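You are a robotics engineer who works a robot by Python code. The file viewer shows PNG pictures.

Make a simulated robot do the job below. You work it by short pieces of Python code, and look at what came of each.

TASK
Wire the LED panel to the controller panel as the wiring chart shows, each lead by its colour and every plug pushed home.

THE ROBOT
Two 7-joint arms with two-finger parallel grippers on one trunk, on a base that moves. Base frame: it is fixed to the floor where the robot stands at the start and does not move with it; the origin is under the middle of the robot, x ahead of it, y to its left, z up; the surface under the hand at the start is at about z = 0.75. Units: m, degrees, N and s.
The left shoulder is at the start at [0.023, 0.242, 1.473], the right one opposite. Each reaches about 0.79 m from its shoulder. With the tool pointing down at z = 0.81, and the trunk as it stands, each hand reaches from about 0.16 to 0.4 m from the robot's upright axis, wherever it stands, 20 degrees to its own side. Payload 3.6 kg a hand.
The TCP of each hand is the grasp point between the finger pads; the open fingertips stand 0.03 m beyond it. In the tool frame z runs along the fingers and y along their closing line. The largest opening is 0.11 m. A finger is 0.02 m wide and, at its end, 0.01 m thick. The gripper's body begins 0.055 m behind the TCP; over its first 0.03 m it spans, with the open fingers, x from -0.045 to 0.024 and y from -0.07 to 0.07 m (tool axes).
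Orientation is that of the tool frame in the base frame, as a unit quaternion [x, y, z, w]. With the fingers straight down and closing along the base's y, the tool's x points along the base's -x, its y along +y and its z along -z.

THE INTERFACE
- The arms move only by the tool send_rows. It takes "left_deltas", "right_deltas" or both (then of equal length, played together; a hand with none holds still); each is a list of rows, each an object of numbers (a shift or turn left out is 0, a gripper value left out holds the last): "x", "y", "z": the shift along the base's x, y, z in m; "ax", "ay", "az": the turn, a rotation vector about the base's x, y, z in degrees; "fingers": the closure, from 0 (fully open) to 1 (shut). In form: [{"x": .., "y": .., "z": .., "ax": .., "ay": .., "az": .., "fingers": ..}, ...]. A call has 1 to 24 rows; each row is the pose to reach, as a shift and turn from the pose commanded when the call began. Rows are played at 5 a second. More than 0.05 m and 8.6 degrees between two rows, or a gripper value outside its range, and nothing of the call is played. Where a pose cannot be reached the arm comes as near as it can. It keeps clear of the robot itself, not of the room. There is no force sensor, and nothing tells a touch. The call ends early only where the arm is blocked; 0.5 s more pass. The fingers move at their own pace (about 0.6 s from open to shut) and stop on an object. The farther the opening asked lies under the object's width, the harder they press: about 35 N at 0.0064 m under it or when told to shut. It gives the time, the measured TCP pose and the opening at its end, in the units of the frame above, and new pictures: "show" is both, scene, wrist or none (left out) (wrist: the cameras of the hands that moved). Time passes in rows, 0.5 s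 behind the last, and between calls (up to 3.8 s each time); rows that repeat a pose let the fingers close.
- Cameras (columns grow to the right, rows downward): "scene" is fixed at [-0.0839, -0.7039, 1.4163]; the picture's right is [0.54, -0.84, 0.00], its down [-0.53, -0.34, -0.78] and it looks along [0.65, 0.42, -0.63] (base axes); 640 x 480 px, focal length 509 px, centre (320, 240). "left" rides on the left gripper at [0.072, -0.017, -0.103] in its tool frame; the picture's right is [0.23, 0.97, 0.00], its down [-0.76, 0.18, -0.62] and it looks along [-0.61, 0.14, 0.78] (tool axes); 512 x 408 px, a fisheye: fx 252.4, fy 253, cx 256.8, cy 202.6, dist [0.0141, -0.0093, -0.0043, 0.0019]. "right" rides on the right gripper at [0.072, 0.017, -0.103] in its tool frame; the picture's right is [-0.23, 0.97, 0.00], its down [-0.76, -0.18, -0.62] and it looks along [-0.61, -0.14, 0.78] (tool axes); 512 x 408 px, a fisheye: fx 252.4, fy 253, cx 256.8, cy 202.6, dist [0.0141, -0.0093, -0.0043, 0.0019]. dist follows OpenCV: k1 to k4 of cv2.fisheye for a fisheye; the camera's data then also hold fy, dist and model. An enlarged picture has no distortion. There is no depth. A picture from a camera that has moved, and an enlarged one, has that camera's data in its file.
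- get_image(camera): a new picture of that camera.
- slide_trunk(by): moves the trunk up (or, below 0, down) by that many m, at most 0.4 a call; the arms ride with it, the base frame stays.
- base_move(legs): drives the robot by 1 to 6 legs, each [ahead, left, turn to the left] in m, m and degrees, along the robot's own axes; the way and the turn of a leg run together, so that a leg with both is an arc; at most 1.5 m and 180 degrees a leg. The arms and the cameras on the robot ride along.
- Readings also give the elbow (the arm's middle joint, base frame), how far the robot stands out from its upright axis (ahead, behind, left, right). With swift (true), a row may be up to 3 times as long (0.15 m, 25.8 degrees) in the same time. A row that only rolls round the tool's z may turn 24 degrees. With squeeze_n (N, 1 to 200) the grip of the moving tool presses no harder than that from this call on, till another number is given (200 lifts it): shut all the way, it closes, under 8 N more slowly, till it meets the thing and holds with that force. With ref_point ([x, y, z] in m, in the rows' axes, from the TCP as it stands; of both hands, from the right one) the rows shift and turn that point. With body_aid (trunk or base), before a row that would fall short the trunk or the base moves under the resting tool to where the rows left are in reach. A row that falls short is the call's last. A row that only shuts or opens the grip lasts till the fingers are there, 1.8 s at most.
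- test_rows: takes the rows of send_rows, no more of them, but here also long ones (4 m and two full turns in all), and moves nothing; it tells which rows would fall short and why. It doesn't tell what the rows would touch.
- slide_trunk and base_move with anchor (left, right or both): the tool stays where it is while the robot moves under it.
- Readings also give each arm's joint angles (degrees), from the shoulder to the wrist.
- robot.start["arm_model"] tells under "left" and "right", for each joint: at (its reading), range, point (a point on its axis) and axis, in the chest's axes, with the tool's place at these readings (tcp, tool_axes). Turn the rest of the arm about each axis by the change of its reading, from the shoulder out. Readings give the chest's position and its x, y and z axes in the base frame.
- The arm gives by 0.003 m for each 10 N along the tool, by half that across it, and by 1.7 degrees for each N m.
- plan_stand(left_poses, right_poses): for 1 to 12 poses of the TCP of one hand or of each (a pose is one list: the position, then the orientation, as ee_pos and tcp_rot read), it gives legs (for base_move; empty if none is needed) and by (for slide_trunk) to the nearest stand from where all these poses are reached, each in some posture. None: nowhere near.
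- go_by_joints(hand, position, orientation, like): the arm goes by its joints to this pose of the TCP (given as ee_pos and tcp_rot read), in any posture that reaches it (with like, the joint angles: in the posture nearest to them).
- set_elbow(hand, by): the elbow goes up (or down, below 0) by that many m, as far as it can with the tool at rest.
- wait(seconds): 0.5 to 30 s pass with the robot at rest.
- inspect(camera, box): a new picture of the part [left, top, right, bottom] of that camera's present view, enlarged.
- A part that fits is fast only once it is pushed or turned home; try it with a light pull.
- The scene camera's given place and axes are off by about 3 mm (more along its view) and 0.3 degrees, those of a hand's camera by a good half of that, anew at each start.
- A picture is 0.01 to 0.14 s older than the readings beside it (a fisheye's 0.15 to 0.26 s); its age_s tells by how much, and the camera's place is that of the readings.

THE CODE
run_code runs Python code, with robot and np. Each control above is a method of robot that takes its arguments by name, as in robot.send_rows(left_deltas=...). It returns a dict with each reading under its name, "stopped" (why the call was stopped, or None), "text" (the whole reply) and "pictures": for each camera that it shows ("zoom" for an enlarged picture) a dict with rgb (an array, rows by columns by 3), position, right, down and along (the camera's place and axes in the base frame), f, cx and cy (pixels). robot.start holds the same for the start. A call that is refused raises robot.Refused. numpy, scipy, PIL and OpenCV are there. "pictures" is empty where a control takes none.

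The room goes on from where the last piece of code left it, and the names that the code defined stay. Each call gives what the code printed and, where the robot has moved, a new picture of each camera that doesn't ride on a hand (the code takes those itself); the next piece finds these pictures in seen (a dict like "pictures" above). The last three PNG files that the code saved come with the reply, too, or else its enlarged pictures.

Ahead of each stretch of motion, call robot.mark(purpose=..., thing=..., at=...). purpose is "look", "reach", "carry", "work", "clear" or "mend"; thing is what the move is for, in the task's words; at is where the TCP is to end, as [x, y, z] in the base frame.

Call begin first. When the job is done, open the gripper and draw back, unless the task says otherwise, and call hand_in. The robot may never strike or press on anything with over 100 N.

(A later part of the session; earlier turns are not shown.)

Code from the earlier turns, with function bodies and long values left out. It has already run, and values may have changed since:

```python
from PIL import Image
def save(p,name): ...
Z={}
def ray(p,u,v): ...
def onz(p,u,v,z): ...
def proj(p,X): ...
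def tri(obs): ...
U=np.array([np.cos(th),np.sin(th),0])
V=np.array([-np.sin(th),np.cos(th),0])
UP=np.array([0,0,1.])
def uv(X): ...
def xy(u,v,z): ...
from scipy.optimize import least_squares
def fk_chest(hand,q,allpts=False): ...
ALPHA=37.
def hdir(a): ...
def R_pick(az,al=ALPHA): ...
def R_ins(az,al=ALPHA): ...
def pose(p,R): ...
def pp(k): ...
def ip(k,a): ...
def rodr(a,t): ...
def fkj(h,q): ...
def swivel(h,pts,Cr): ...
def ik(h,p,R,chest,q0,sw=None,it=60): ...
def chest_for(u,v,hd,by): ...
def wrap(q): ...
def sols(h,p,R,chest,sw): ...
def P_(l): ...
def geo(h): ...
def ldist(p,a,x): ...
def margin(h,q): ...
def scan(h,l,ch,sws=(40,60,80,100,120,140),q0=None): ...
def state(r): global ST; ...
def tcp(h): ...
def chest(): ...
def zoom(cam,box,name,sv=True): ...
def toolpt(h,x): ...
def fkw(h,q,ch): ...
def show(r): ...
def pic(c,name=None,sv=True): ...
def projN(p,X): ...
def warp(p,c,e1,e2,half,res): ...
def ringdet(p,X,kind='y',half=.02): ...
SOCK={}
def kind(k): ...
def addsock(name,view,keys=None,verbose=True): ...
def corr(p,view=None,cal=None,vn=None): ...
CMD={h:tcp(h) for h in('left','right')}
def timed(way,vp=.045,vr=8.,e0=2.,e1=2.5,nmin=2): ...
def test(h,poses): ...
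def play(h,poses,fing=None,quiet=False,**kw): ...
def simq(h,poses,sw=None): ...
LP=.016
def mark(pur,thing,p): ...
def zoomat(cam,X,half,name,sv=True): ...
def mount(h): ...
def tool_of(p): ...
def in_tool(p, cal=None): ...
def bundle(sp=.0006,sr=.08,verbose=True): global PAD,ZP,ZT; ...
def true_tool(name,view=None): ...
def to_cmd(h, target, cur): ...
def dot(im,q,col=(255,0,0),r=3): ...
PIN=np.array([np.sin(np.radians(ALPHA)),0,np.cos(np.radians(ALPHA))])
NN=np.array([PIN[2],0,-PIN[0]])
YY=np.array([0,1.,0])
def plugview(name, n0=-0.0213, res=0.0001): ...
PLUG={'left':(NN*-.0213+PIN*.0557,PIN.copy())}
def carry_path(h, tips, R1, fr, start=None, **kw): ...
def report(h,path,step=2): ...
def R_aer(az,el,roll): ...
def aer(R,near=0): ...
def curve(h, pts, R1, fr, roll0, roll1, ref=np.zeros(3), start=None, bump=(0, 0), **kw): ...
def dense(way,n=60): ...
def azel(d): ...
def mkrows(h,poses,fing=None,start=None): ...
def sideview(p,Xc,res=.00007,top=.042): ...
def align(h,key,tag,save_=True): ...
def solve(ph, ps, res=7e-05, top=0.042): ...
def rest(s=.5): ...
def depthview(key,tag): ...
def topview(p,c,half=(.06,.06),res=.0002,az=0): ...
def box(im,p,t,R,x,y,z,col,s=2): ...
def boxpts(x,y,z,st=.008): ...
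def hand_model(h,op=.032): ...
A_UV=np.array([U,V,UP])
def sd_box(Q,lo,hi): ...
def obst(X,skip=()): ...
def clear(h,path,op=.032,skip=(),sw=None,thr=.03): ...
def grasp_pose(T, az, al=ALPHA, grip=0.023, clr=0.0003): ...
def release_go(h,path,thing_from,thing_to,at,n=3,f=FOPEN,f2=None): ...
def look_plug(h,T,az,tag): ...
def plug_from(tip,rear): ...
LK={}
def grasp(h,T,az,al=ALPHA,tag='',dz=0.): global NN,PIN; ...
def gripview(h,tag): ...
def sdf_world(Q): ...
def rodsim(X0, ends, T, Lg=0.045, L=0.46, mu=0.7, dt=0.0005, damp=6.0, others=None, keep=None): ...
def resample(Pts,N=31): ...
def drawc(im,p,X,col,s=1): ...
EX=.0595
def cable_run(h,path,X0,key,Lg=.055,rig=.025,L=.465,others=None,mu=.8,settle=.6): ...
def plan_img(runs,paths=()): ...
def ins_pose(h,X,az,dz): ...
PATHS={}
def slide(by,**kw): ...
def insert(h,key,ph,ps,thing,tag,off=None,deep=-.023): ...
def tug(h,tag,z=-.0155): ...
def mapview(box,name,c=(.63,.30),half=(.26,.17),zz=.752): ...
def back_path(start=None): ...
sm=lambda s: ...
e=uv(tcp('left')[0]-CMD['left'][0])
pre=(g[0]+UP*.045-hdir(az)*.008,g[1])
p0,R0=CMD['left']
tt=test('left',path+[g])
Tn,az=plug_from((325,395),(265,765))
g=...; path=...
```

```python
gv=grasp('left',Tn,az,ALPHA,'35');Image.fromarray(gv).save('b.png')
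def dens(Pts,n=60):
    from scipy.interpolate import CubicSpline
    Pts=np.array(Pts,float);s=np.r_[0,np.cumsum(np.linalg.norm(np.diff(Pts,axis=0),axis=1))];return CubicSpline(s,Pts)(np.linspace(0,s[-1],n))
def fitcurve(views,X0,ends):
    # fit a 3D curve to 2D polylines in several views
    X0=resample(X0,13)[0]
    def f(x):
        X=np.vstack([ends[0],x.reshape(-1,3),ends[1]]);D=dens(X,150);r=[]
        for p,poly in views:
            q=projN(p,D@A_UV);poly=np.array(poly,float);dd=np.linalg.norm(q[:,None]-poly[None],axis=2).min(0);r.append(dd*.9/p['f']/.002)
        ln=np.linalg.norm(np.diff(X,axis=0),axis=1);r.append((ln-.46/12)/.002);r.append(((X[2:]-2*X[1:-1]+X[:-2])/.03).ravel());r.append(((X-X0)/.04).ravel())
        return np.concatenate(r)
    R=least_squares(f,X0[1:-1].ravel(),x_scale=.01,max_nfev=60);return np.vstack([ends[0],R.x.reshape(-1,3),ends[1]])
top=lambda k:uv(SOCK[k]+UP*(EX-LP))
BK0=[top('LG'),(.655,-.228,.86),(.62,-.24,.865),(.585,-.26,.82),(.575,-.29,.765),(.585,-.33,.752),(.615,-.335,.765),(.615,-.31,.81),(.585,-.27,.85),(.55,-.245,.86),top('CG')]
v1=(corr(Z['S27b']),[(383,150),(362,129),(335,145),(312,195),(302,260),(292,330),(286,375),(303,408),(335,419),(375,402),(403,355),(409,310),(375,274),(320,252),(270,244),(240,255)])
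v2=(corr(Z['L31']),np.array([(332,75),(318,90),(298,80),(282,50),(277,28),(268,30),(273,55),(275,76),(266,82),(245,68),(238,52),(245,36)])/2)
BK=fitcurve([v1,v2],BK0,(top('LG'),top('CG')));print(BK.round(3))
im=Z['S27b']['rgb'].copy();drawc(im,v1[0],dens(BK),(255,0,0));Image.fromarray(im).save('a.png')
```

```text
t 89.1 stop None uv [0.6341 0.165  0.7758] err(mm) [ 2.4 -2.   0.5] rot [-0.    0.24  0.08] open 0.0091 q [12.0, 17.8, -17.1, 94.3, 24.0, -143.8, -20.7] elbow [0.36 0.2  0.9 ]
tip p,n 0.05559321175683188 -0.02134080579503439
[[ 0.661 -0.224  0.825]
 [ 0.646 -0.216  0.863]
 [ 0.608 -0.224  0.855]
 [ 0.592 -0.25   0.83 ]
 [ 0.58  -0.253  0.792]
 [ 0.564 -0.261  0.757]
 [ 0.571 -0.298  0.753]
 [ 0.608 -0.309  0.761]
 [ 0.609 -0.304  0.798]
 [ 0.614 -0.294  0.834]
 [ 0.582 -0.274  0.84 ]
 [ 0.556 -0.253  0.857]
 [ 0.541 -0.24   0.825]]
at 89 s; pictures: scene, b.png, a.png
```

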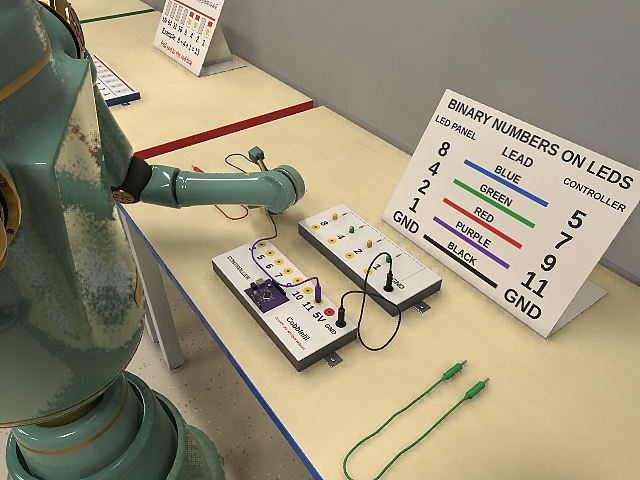

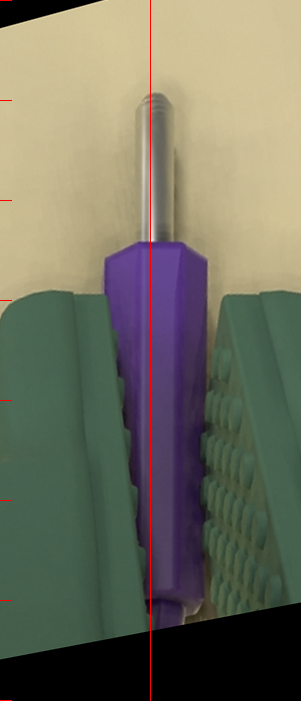

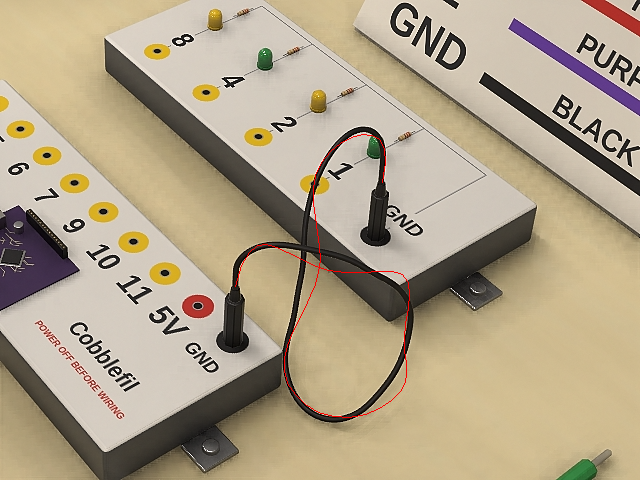

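```python
PLUG['left']=(NN*-.0213+PIN*.0557+YY*.0002,PIN.copy());Tt=PLUG['left'][0]
Sg=SOCK['L1'];T0=CMD['left'][0]+CMD['left'][1]@Tt;BIAS=xy(-.0015,.0008,0)
hov=ins_pose('left',Sg+BIAS,-65,.007)
XP=resample([top('C11'),(.535,-.17,.85),(.51,-.14,.835),(.50,-.10,.79),(.505,-.04,.784),(.53,.02,.784),(.58,.07,.752),(.615,.12,.752),uv(T0-hdir(az)*EX)])[0]
def plugpts(k): return np.linspace(uv(SOCK[k]),top(k),8)
OTH=np.vstack([dens(BK,120),plugpts('LG'),plugpts('CG')])
runs=[]
for vv,zz in[(-.30,.96),(-.36,.93),(-.42,.92)]:
    path=curve('left',[T0+xy(-.003,-.008,.035),xy(.67,.10,.86),xy(.67,-.08,.91),xy(.665,vv+.1,zz),xy(.66,vv,zz),xy(.66,-.23,.90),Sg+BIAS+xy(0,-.004,.06),Sg+BIAS+UP*.007],hov[1],[0,.3,.7,.95,1,1,1,1],0,-180,ref=Tt,vr=8.4,bump=(-10,-4),e1=3.5);PATHS[vv]=path
    tt=test('left',path);print(vv,len(path),tt[:200]);qs=clear('left',path,op=.009,thr=.045,sw=45)
    for Lg in(.045,.07): runs.append(cable_run('left',path,XP,'C11',Lg=Lg,others=OTH)[0])
Image.fromarray(plan_img(runs)).save('a.png')
```

```text
-0.3 27 every row is in reach
  clear: fing-table 16mm@0, fing-ledp 33mm@26, fing-LG 43mm@26, body-table 43mm@0, body-ledp 44mm@0 | min joint margin [ 81  36  98   8  86 -16 125]
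-0.36 28 every row is in reach
  clear: fing-table 16mm@0, fing-ledp 33mm@27, fing-LG 43mm@27, body-table 44mm@0, body-ledp 44mm@0 | min joint margin [ 81  28  93   7  93 -12 129]
-0.42 30 every row is in reach
  clear: fing-table 16mm@0, fing-ledp 33mm@29, fing-LG 43mm@29, body-table 44mm@0, body-ledp 44mm@0 | min joint margin [ 81  16  91   7  93 -10 130]
at 89 s; pictures: scene, a.png
```

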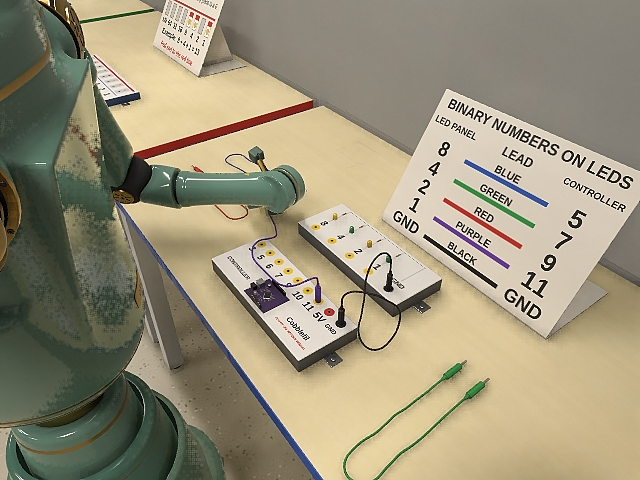

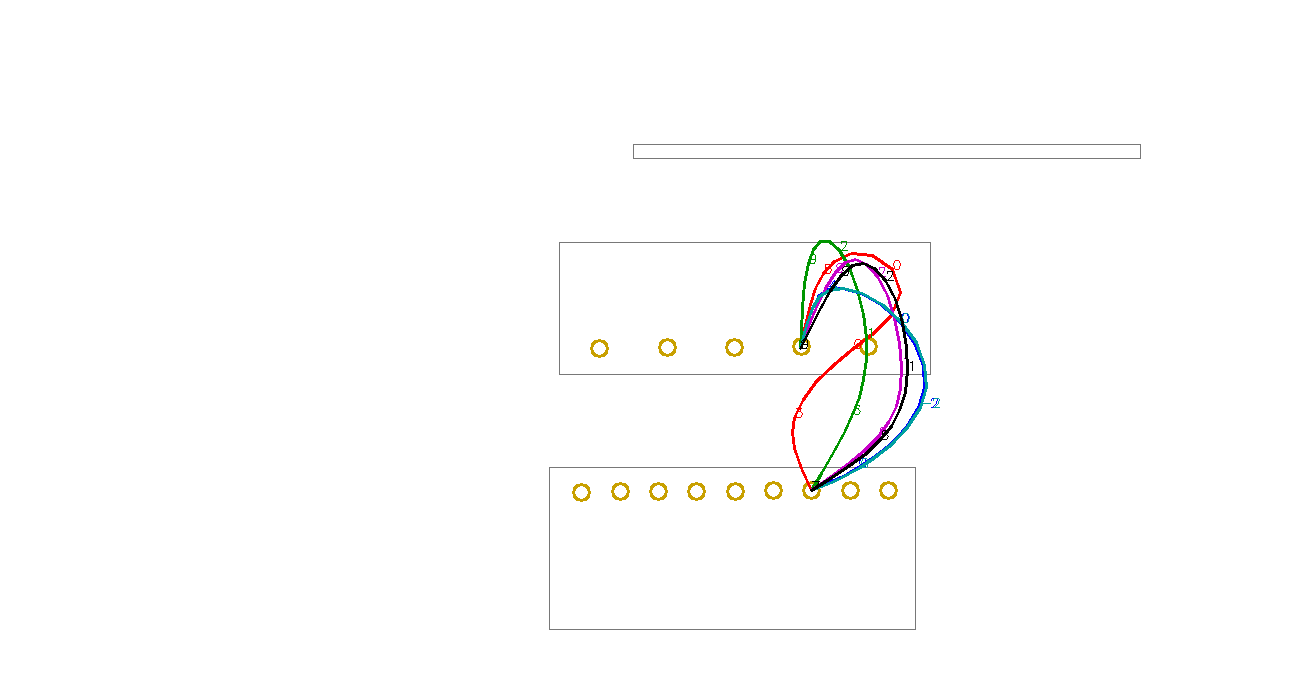

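```python
path=curve('left',[T0+xy(-.003,-.008,.035),xy(.67,.10,.85),xy(.67,-.08,.91),xy(.665,-.27,.93),xy(.66,-.375,.925)],hov[1],[0,.33,.72,.95,1],0,-180,ref=Tt,vr=8.4,bump=(-14,-4),e1=2)
tt=test('left',path);print(len(path),tt)
if tt.startswith('every'):
    mark('carry','purple lead, second plug to LED panel 1',hov[0])
    r=play('left',path);zoom('scene',[270,170,530,400],'S36');pic('left','L36')
```

```text
22 every row is in reach
t 94.0 stop None uv [ 0.6529 -0.3576  0.9815] err(mm) [ 2.1 -1.8  0.8] rot [-0.24  0.04  0.11] open 0.0091 q [54.3, -11.7, -32.0, 75.9, 50.5, -100.2, 28.7] elbow [ 0.48 -0.03  1.01]
at 94 s; pictures: scene, S36.png, L36.png
```

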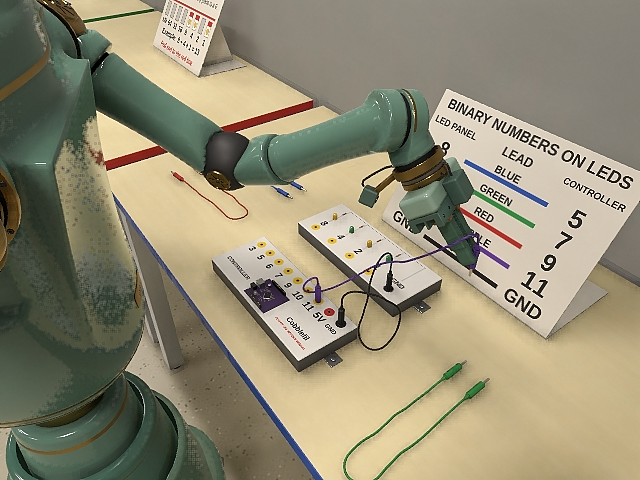

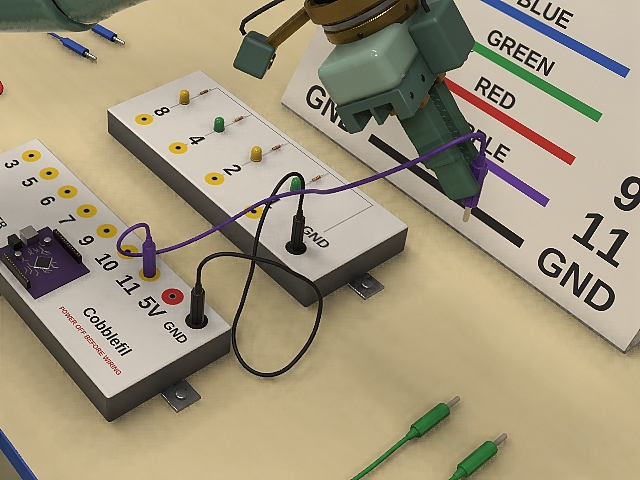

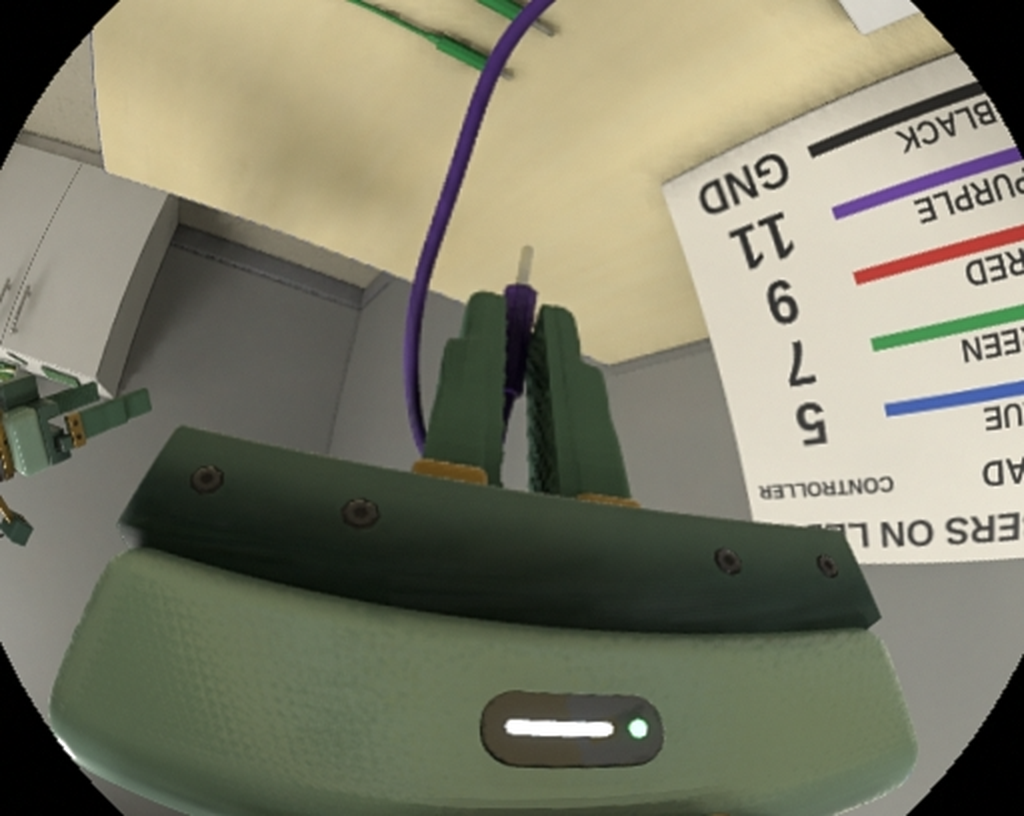

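```python
path=curve('left',[xy(.665,-.418,.975)],hov[1],[1],-180,-180,ref=Tt,vp=.028,e0=1,e1=2)
tt=test('left',path);print(len(path),tt)
if tt.startswith('every'):
    r=play('left',path);zoom('scene',[270,170,530,400],'S37')
```

```text
4 every row is in reach
t 95.2 stop None uv [ 0.6589 -0.4005  1.0303] err(mm) [ 3.  -1.7 -0.4] rot [-0.04 -0.04  0.17] open 0.0091 q [67.5, -14.3, -37.3, 63.6, 55.9, -96.8, 32.7] elbow [ 0.5  -0.05  1.07]
at 95 s; pictures: scene, S37.png
```

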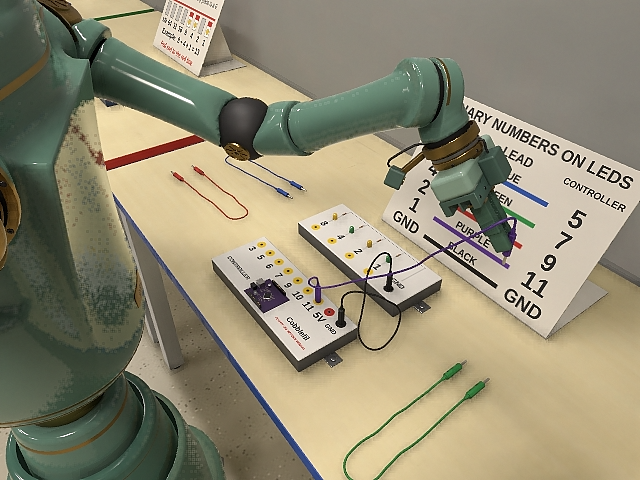

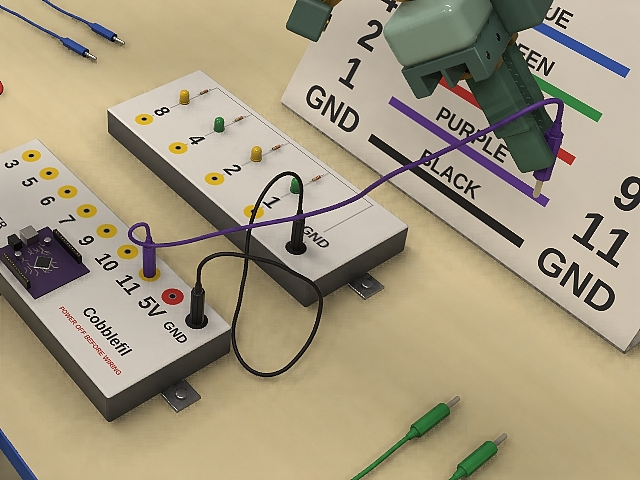

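```python
zoom('scene',[280,250,386,330],'S37z')
path=curve('left',[xy(.675,-.35,.895),xy(.682,-.24,.885),Sg+BIAS+xy(.004,-.004,.065),Sg+BIAS+UP*.007],hov[1],[1,1,1,1],-180,-180,ref=Tt,vp=.036,e1=3.5)
tt=test('left',path);print(len(path),tt);qs=clear('left',path,op=.009,thr=.05)
if tt.startswith('every'):
    r=play('left',path);rest();align('left','L1','38');zoom('scene',[280,200,460,370],'S38b')
```

```text
13 every row is in reach
  clear: fing-ledp 33mm@12, fing-LG 43mm@12 | min joint margin [ 90  10 108  36  98  60 140]
t 98.2 stop None uv [ 0.6528 -0.1498  0.8461] err(mm) [ 2.6 -2.   1.9] rot [-0.14  0.    0.14] open 0.0091 q [27.2, 21.3, -29.8, 102.8, 59.0, -84.7, 16.2] elbow [0.44 0.18 0.93]
ring (np.float64(8.95), np.float64(0.05), array([-1. , -2.1,  0. ]))
predicted tip offset uv mm [1.04 1.22 8.11] axis [ 0.001  -0.0042 -1.    ] lateral hand/scene [-1.53, -0.06]
at 99 s; pictures: scene, S37z.png, al.png, S38b.png
```

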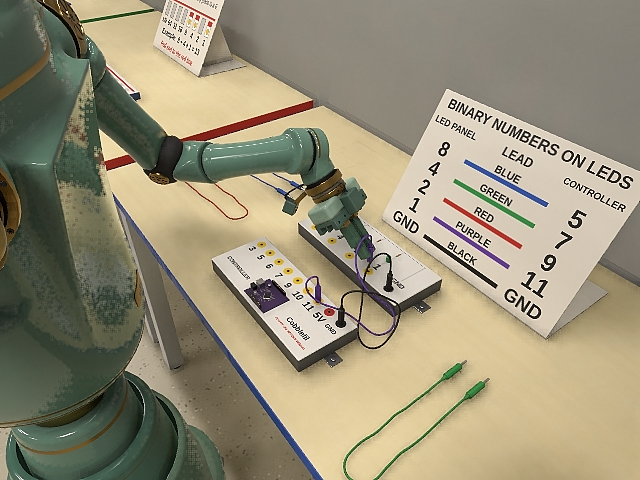

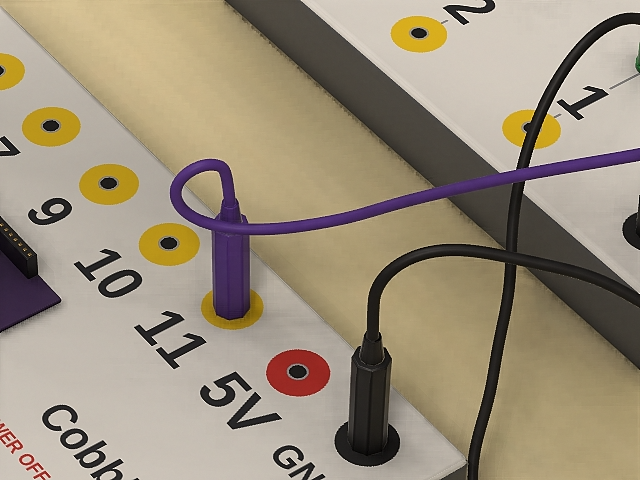

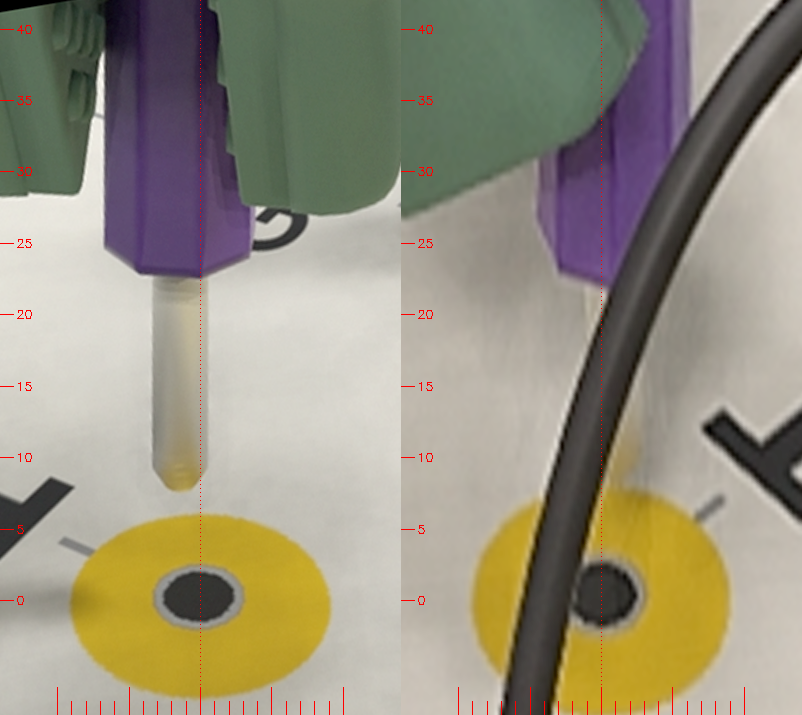

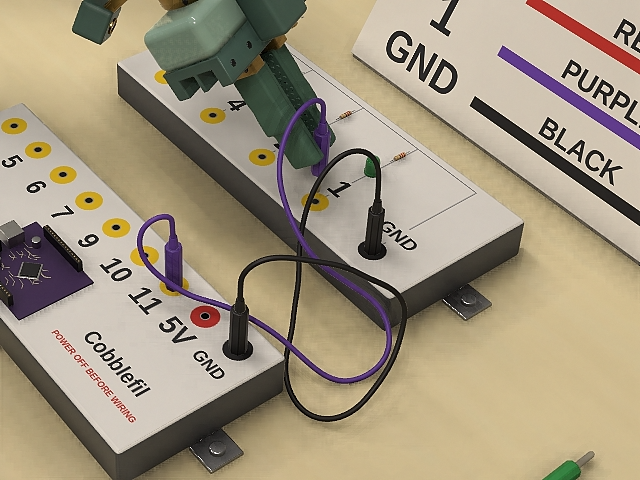

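```python
insert('left','L1',(180,491),(614,486),'purple lead, second plug into LED panel 1','39')
e=uv(tcp('left')[0]-CMD['left'][0])
if e[2]<.0105: tug('left','39')
mapview([145,120,325,240],'S39m');None
```

```text
offset [1.48 0.23 7.67] [0.04, 0.04]
t 101.0 stop None uv [ 0.65   -0.149   0.8196] err(mm) [ 1.3 -0.9  6. ] rot [-0.53 -0.58  0.27] open 0.0091 q [25.3, 20.8, -30.4, 99.8, 55.6, -78.7, 12.4] elbow [0.43 0.18 0.92]
t 101.6 stop None uv [ 0.6503 -0.1494  0.8198] err(mm) [ 1.6 -1.3 -1.3] rot [ 0.1  -0.17  0.4 ] open 0.0091 q [25.6, 20.8, -30.6, 100.0, 55.9, -79.8, 13.1] elbow [0.43 0.18 0.93]
at 102 s; pictures: scene, in.png, map.png
```

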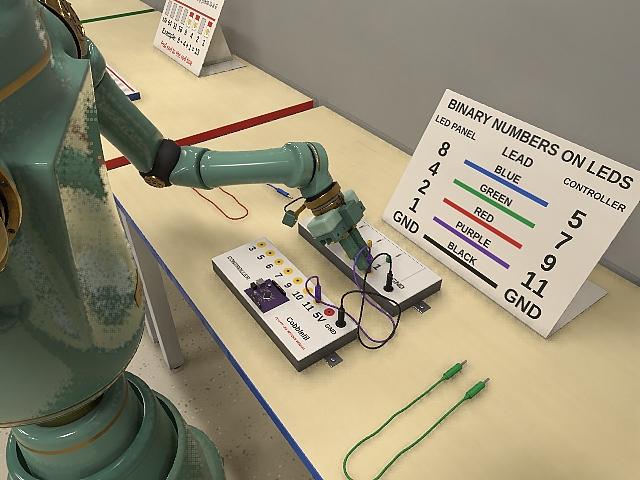

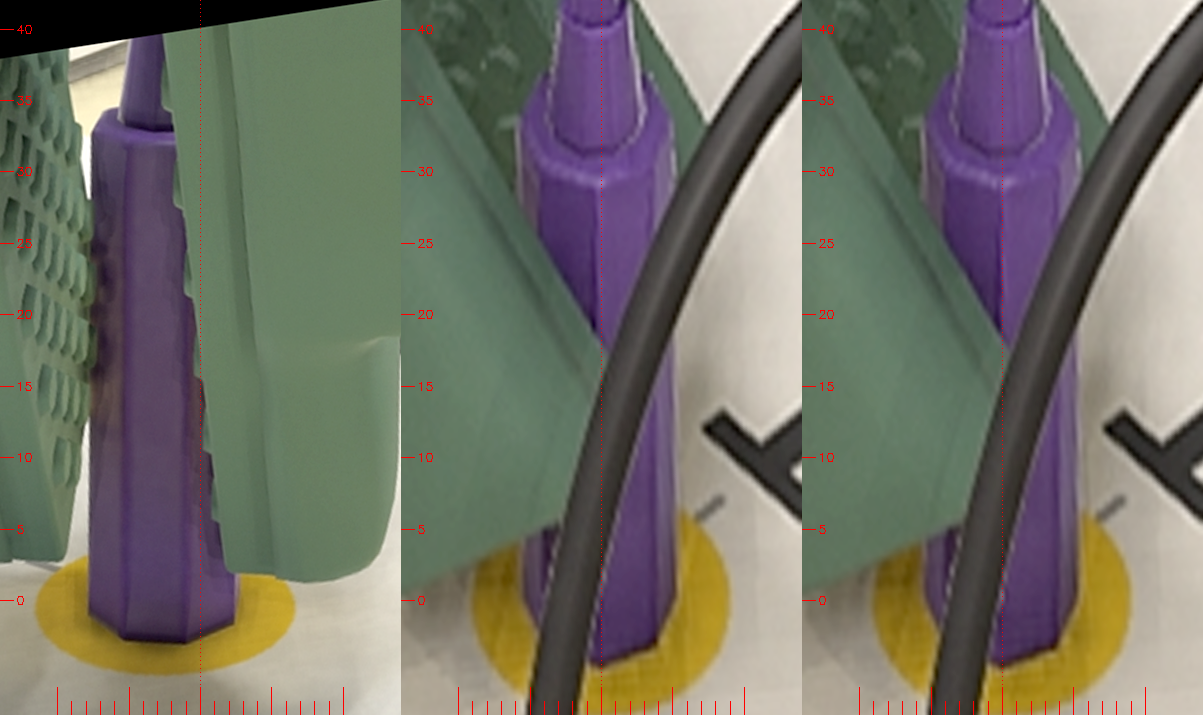

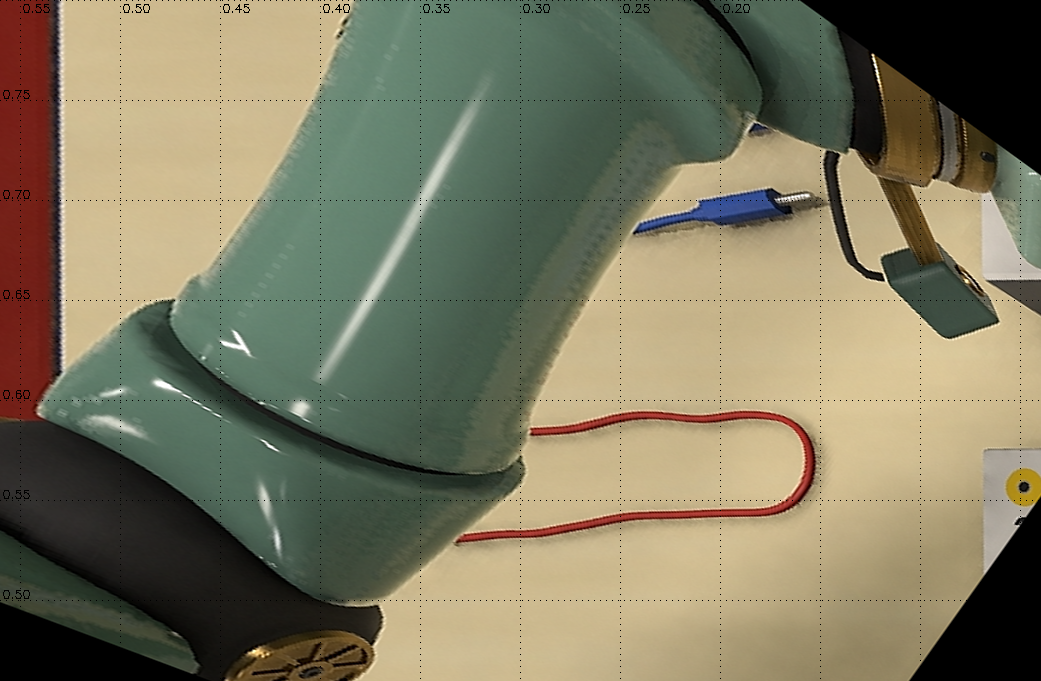

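```python
p=corr(Z['L34']);RED={}
for k,t_,b_ in(('red1',(305,21),(291,78)),('red2',(391,23),(384,82))):
    T,B=onz(p,t_[0]/2,t_[1]/2,ZT),onz(p,b_[0]/2,b_[1]/2,ZT);print(k,uv(T),azel(T-B),np.linalg.norm(T-B))
p=corr(Z['S31'])
for k,t_,b_ in(('red1',(100,198),(140,227)),('red2',(166,179),(206,208)),('blu1',(490,283),(435,251)),('blu2',(533,259),(478,229))):
    T,B=onz(p,*t_,ZT),onz(p,*b_,ZT);d=T-B;RED[k]=(T,np.degrees(np.arctan2(d@V,d@U)));print(k,uv(T),RED[k][1],np.linalg.norm(d))
ch=chest();print('shoulder',uv(fkw('left',ST['left_joint angles'],ch)[2][1]))
for nm,(T,a) in {'red1':RED['red1'],'red2':RED['red2'],'red2d':(xy(.585,.32,ZT),96),'red1d':(xy(.55,.32,ZT),104),'blu1':RED['blu1'],'blu2':RED['blu2']}.items():
    g=grasp_pose(T,a);o=[]
    for dz in(0,.035):
        for sw in(20,50,80,110):
            q,e,el,s=ik('left',g[0]+UP*dz,g[1],ch,[10,30,-15,100,30,-130,-25] if nm[0]=='r' else [20,40,0,100,115,-90,140],sw);o.append((sw,int(q[4]),int(q[5]),int(q[6])) if e<1e-3 else (sw,None))
    print(nm,o)
```

```text
red1 [0.5166 0.4316 0.754 ] (np.float64(98.0), np.float64(0.0)) 0.059539571489611705
red2 [0.5713 0.4291 0.754 ] (np.float64(96.0), np.float64(0.0)) 0.0598455576541168
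red1 [0.5177 0.4272 0.754 ] 97.87958158825394 0.058498592194376316
red2 [0.5721 0.4242 0.754 ] 96.51251287053185 0.059258156742003985
blu1 [0.7014 0.1505 0.754 ] -80.36548568440271 0.06038662291957015
blu2 [0.7447 0.1586 0.754 ] -79.72835811627759 0.05960798795730985
shoulder [0.2848 0.1374 1.2013]
red1 [(20, 1, -120, -48), (50, 37, -140, -13), (80, 66, -144, 15), (110, 79, -127, 27), (20, 5, -128, -48), (50, 47, -152, -7), (80, 77, -155, 23), (110, 85, -132, 30)]
red2 [(20, 2, -121, -47), (50, 38, -139, -14), (80, 66, -139, 9), (110, 80, -122, 19), (20, 7, -129, -47), (50, 48, -150, -9), (80, 76, -149, 16), (110, 85, -127, 22)]
red2d [(20, 22, -147, -17), (50, None), (80, 96, -160, 43), (110, 98, -128, 37), (20, 33, -161, -10), (50, None), (80, None), (110, 104, -134, 41)]
red1d [(20, 39, -164, 2), (50, None), (80, 117, -175, 66), (110, 104, -130, 44), (20, None), (50, None), (80, None), (110, 111, -135, 49)]
blu1 [(20, 107, -117, 121), (50, 122, -94, 112), (80, 141, -74, 100), (110, 169, -60, 81), (20, 112, -122, 130), (50, 123, -96, 120), (80, 140, -74, 106), (110, 167, -58, 85)]
blu2 [(20, 105, -112, 113), (50, 124, -94, 107), (80, 147, -79, 96), (110, 176, -69, 82), (20, 109, -117, 123), (50, 125, -96, 115), (80, 145, -78, 103), (110, 173, -66, 86)]
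at 102 s; pictures: none, as the robot has not moved
```

```python
Tn=xy(.517,.430,ZT);az=97.7
g=grasp_pose(Tn,az);pre=(g[0]+UP*.035-hdir(az)*.006,g[1]);p0,R0=CMD['left']
path=curve('left',[p0-R0[:,2]*.055,xy(.65,.04,.875),xy(.575,.27,.85),pre[0]],pre[1],[0.0,.33,.8,1],-180,0,vr=8.4,vp=.042,bump=(-15,-8))
tt=test('left',path+[g]);print(len(path),tt)
for sw in(25,55):
    qs=clear('left',path+[g],thr=.04,sw=sw);print(qs[::3].astype(int).tolist())
if tt.startswith('every'):
    r=release_go('left',path,'purple lead, second plug','red lead, first plug',g[0])
    look_plug('left',Tn,az,'40');zoom('scene',[260,200,460,370],'S40b')
```

```text
22 every row is in reach
  clear: fing-table -0mm@22, fing-L1 9mm@0, fing-ledp 22mm@0, body-table 27mm@22 | min joint margin [ 47  34 122  10 103  31 128]
[[22, 17, -24, 104, 57, -87, 11], [7, 21, -10, 123, 54, -89, -2], [-4, 19, 0, 128, 36, -78, -25], [-15, 16, 4, 134, 13, -75, -34], [-19, 15, 5, 134, -2, -86, -35], [-17, 13, 9, 129, -3, -106, -36], [-12, 12, 17, 120, 6, -125, -39], [-9, 12, 25, 111, 13, -133, -42]]
  clear: fing-table -0mm@22, fing-L1 9mm@0, fing-ledp 22mm@0, body-table 27mm@22 | min joint margin [ 48  55  97  10 101   8 143]
[[37, 35, -50, 104, 59, -69, 26], [18, 45, -32, 123, 51, -72, 18], [1, 45, -18, 128, 31, -70, 2], [-13, 43, -11, 134, 12, -81, -1], [-18, 41, -10, 134, 9, -102, -2], [-18, 39, -6, 129, 22, -126, -1], [-17, 36, 2, 120, 43, -148, 2], [-16, 34, 9, 111, 55, -156, 1]]
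t 107.5 stop None uv [0.5249 0.3686 0.8107] err(mm) [-0.4 -0.3  0.3] rot [-0.24 -0.    0.12] open 0.0318 q [-13.5, 24.0, 16.4, 111.3, 36.9, -148.3, -17.9] elbow [0.27 0.29 0.93]
at 108 s; pictures: scene, pl.png, S40b.png
```

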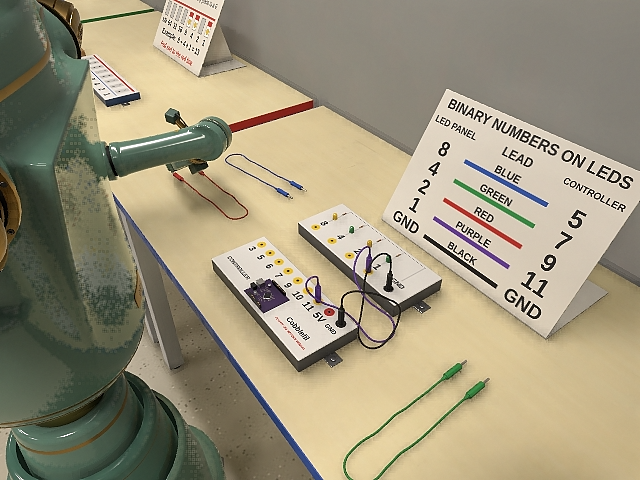

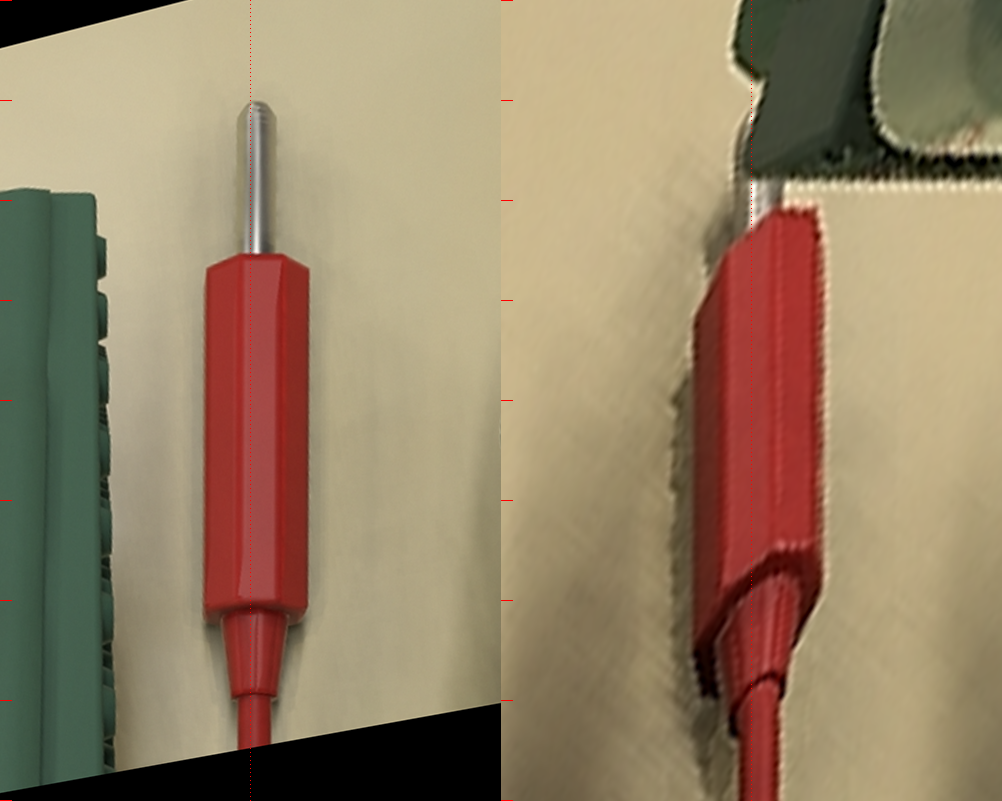

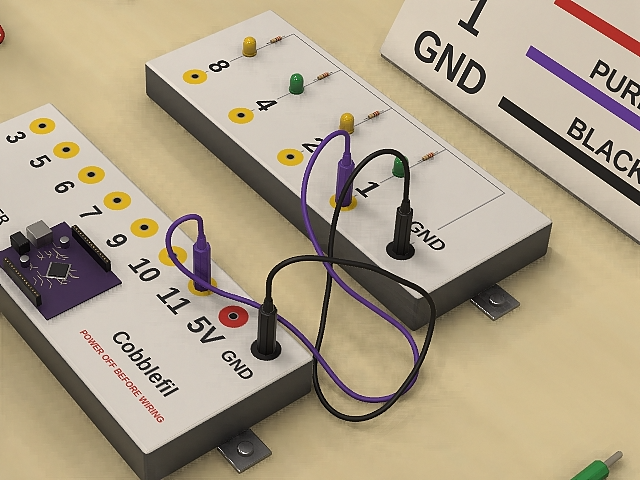

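```python
Tn,az=plug_from((257,101),(254,698))
gv=grasp('left',Tn,az,ALPHA,'41');Image.fromarray(gv).save('a.png')
Sg=SOCK['L2'];Tt=PLUG['left'][0];T0=CMD['left'][0]+CMD['left'][1]@Tt
hov=ins_pose('left',Sg+BIAS,-65,.007)
path=curve('left',[T0+xy(.003,-.01,.03),xy(.61,.31,.82),xy(.64,.12,.83),xy(.615,-.07,.84),Sg+BIAS+xy(-.012,.002,.042),Sg+BIAS+UP*.007],hov[1],[0,.27,.62,.95,1,1],0,-180,ref=Tt,vr=8.4,bump=(-10,-4),e1=3.5)
tt=test('left',path);print(len(path),tt,ST['left_opening']);qs=clear('left',path,op=.009,thr=.04,sw=45);print(qs[::3].astype(int).tolist())
if tt.startswith('every') and .0083<ST['left_opening']<.0098:
    mark('carry','red lead, first plug to LED panel 2',hov[0])
    r=play('left',path);rest();align('left','L2','42');mapview([145,120,325,240],'S42m')
```

```text
tip [0.5177 0.43   0.754 ] az 97.4 len 0.0597
t 109.7 stop None uv [0.5242 0.3744 0.7753] err(mm) [ 0.7 -1.9  0.2] rot [-0.01  0.05  0.2 ] open 0.0091 q [-14.8, 28.6, 10.7, 104.5, 35.9, -139.9, -14.9] elbow [0.27 0.31 0.94]
tip p,n 0.05559321175683192 -0.02134080579503439
22 every row is in reach 0.0091
  clear: fing-table 15mm@0, fing-ledp 33mm@21 | min joint margin [ 39  49 116   5  97  17 148]
[[-14, 26, 14, 108, 34, -142, -18], [-19, 28, 8, 123, 24, -133, -15], [-23, 28, 6, 131, 10, -107, -18], [-27, 27, 6, 137, 9, -85, -19], [-23, 30, 5, 139, 26, -76, -15], [-11, 36, -4, 139, 48, -82, 3], [21, 37, -27, 122, 66, -88, 24], [24, 34, -31, 109, 65, -79, 16]]
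t 114.5 stop None uv [ 0.652  -0.0925  0.8449] err(mm) [ 2.  -0.7  0.8] rot [0.14 0.01 0.09] open 0.0091 q [21.3, 27.9, -24.0, 108.5, 64.2, -84.7, 12.9] elbow [0.42 0.22 0.93]
ring (np.float64(8.93), np.float64(0.04), array([-0.02, -1.42,  0.  ]))
predicted tip offset uv mm [0.31 1.34 8.32] axis [ 0.0024  0.0041 -1.    ] lateral hand/scene [-0.98, -0.62]
at 115 s; pictures: scene, a.png, al.png, map.png
```

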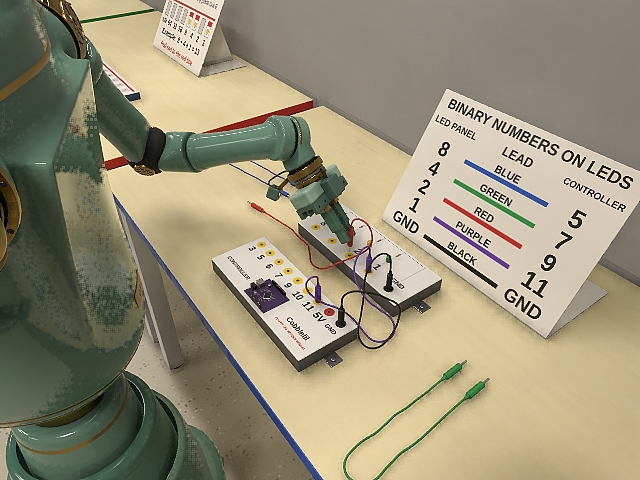

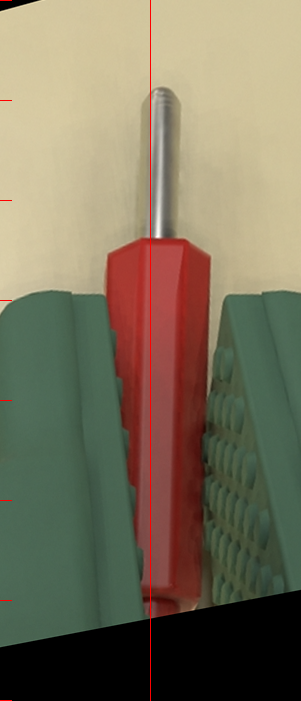

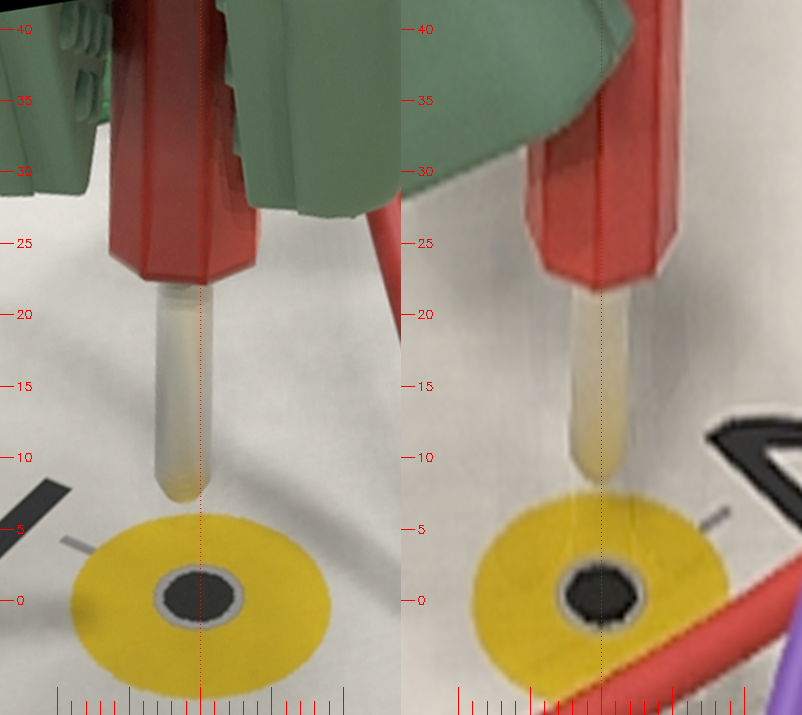

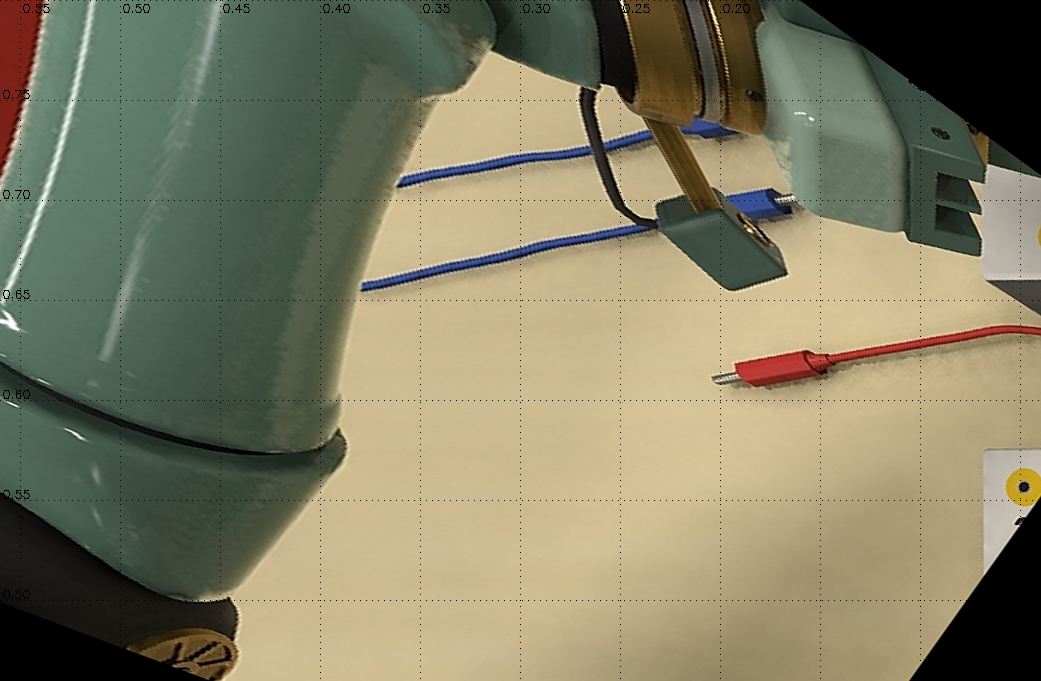

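```python
z=zoom('scene',[225,185,331,265],'S43',False);p=corr(z);c=xy(.615,.172,ZT)
im,G=warp(p,c,np.cross(hdir(99),UP),-hdir(99),(.025,.04),.0001);Image.fromarray(im).save('a.png')
zoom('scene',[240,190,420,330],'S43b')
T2=xy(.607,.199,ZT);a2=99.5
for by,chx in((-.27,chest()),(-.22,chest_for(.13,-.058,-22.6,-.22)),(-.19,chest_for(.13,-.058,-22.6,-.19))):
  for al in(37,45):
    g=grasp_pose(T2,a2,al);o=[]
    for dz in(0,.035):
        for sw in(0,20,40,70,100,120):
            q,e,el,s=ik('left',g[0]+UP*dz,g[1],chx,[30,20,-30,90,50,-130,-5],sw);o.append((sw,int(q[1]),int(q[2]),int(q[5])) if e<1e-3 else (sw,None))
    print(by,al,o)
```

```text
-0.27 37 [(0, 0, 0, -158), (20, None), (40, None), (70, None), (100, 38, -102, -140), (120, 33, -126, -118), (0, None), (20, None), (40, None), (70, None), (100, 41, -102, -147), (120, 35, -127, -122)]
-0.27 45 [(0, 0, 3, -156), (20, None), (40, None), (70, 40, -60, -173), (100, 43, -101, -129), (120, 38, -126, -109), (0, None), (20, None), (40, None), (70, None), (100, 46, -101, -135), (120, 40, -128, -112)]
-0.22 37 [(0, 0, 0, -138), (20, 9, -17, -152), (40, 18, -35, -160), (70, 28, -66, -150), (100, 29, -101, -128), (120, 25, -123, -113), (0, 0, 0, -150), (20, None), (40, None), (70, 32, -65, -174), (100, 33, -101, -135), (120, 29, -124, -117)]
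-0.22 45 [(0, 0, 2, -137), (20, 11, -13, -150), (40, 22, -31, -155), (70, 33, -63, -142), (100, 35, -99, -120), (120, 31, -123, -104), (0, 0, 2, -148), (20, 12, -13, -175), (40, None), (70, 36, -62, -156), (100, 39, -100, -126), (120, 34, -125, -107)]
-0.19 37 [(0, 0, 0, -127), (20, 8, -18, -136), (40, 15, -37, -140), (70, 22, -67, -135), (100, 23, -100, -120), (120, 20, -121, -109), (0, 0, 0, -139), (20, 9, -17, -152), (40, 18, -35, -160), (70, 27, -66, -150), (100, 29, -101, -128), (120, 25, -123, -113)]
-0.19 45 [(0, 0, 2, -127), (20, 10, -14, -136), (40, 19, -33, -139), (70, 28, -64, -131), (100, 30, -99, -114), (120, 27, -121, -100), (0, 0, 2, -137), (20, 11, -14, -150), (40, 21, -32, -156), (70, 32, -63, -143), (100, 35, -100, -120), (120, 31, -123, -104)]
at 115 s; pictures: a.png, S43b.png
```

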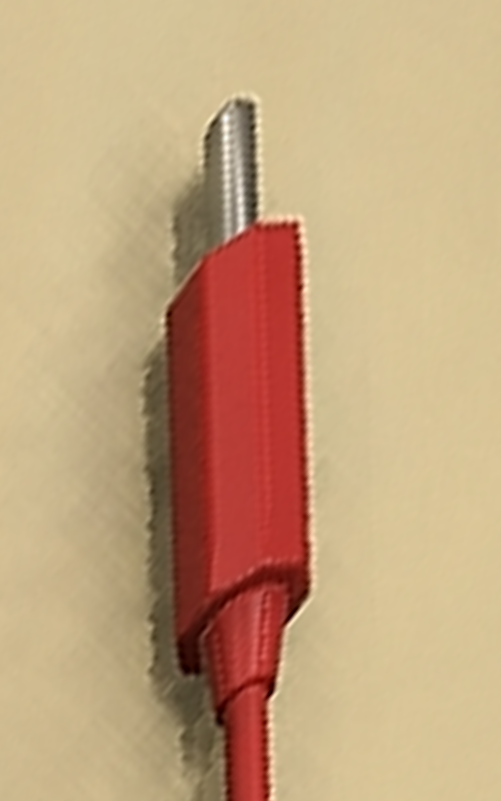

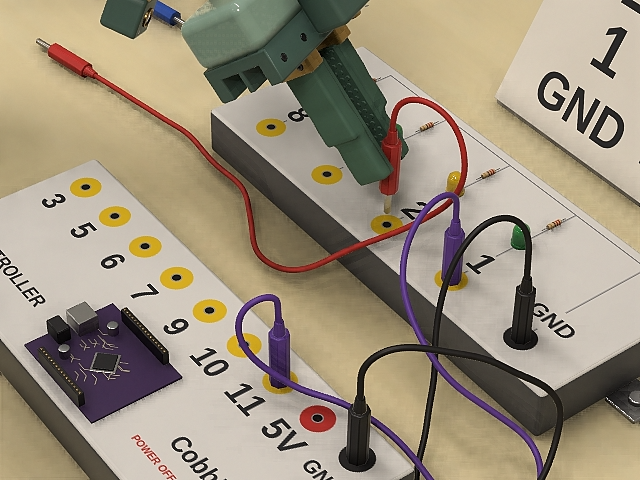

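```python
insert('left','L2',(182,503),(598,484),'red lead, first plug into LED panel 2','44')
e=uv(tcp('left')[0]-CMD['left'][0])
if e[2]<.0105: tug('left','44')
z=zoom('scene',[225,185,331,265],'S45',False);p=corr(z);c=xy(.615,.172,ZT)
im,G=warp(p,c,np.cross(hdir(99),UP),-hdir(99),(.025,.04),.0001);Image.fromarray(im).save('a.png');LK['G']=G
```

```text
offset [0.73 1.18 7.62] [0.02, 0.02]
t 117.3 stop None uv [ 0.6494 -0.0928  0.8189] err(mm) [0.2 0.1 5.4] rot [-0.37 -0.29  0.12] open 0.0091 q [19.5, 27.0, -24.4, 105.0, 61.2, -79.0, 8.3] elbow [0.41 0.22 0.93]
t 118.5 stop None uv [ 0.6497 -0.0933  0.8192] err(mm) [ 0.5 -0.3 -1.8] rot [ 0.32 -0.03  0.3 ] open 0.0091 q [19.9, 27.0, -24.7, 105.4, 61.3, -80.3, 9.5] elbow [0.41 0.23 0.93]
at 119 s; pictures: scene, in.png, a.png
```

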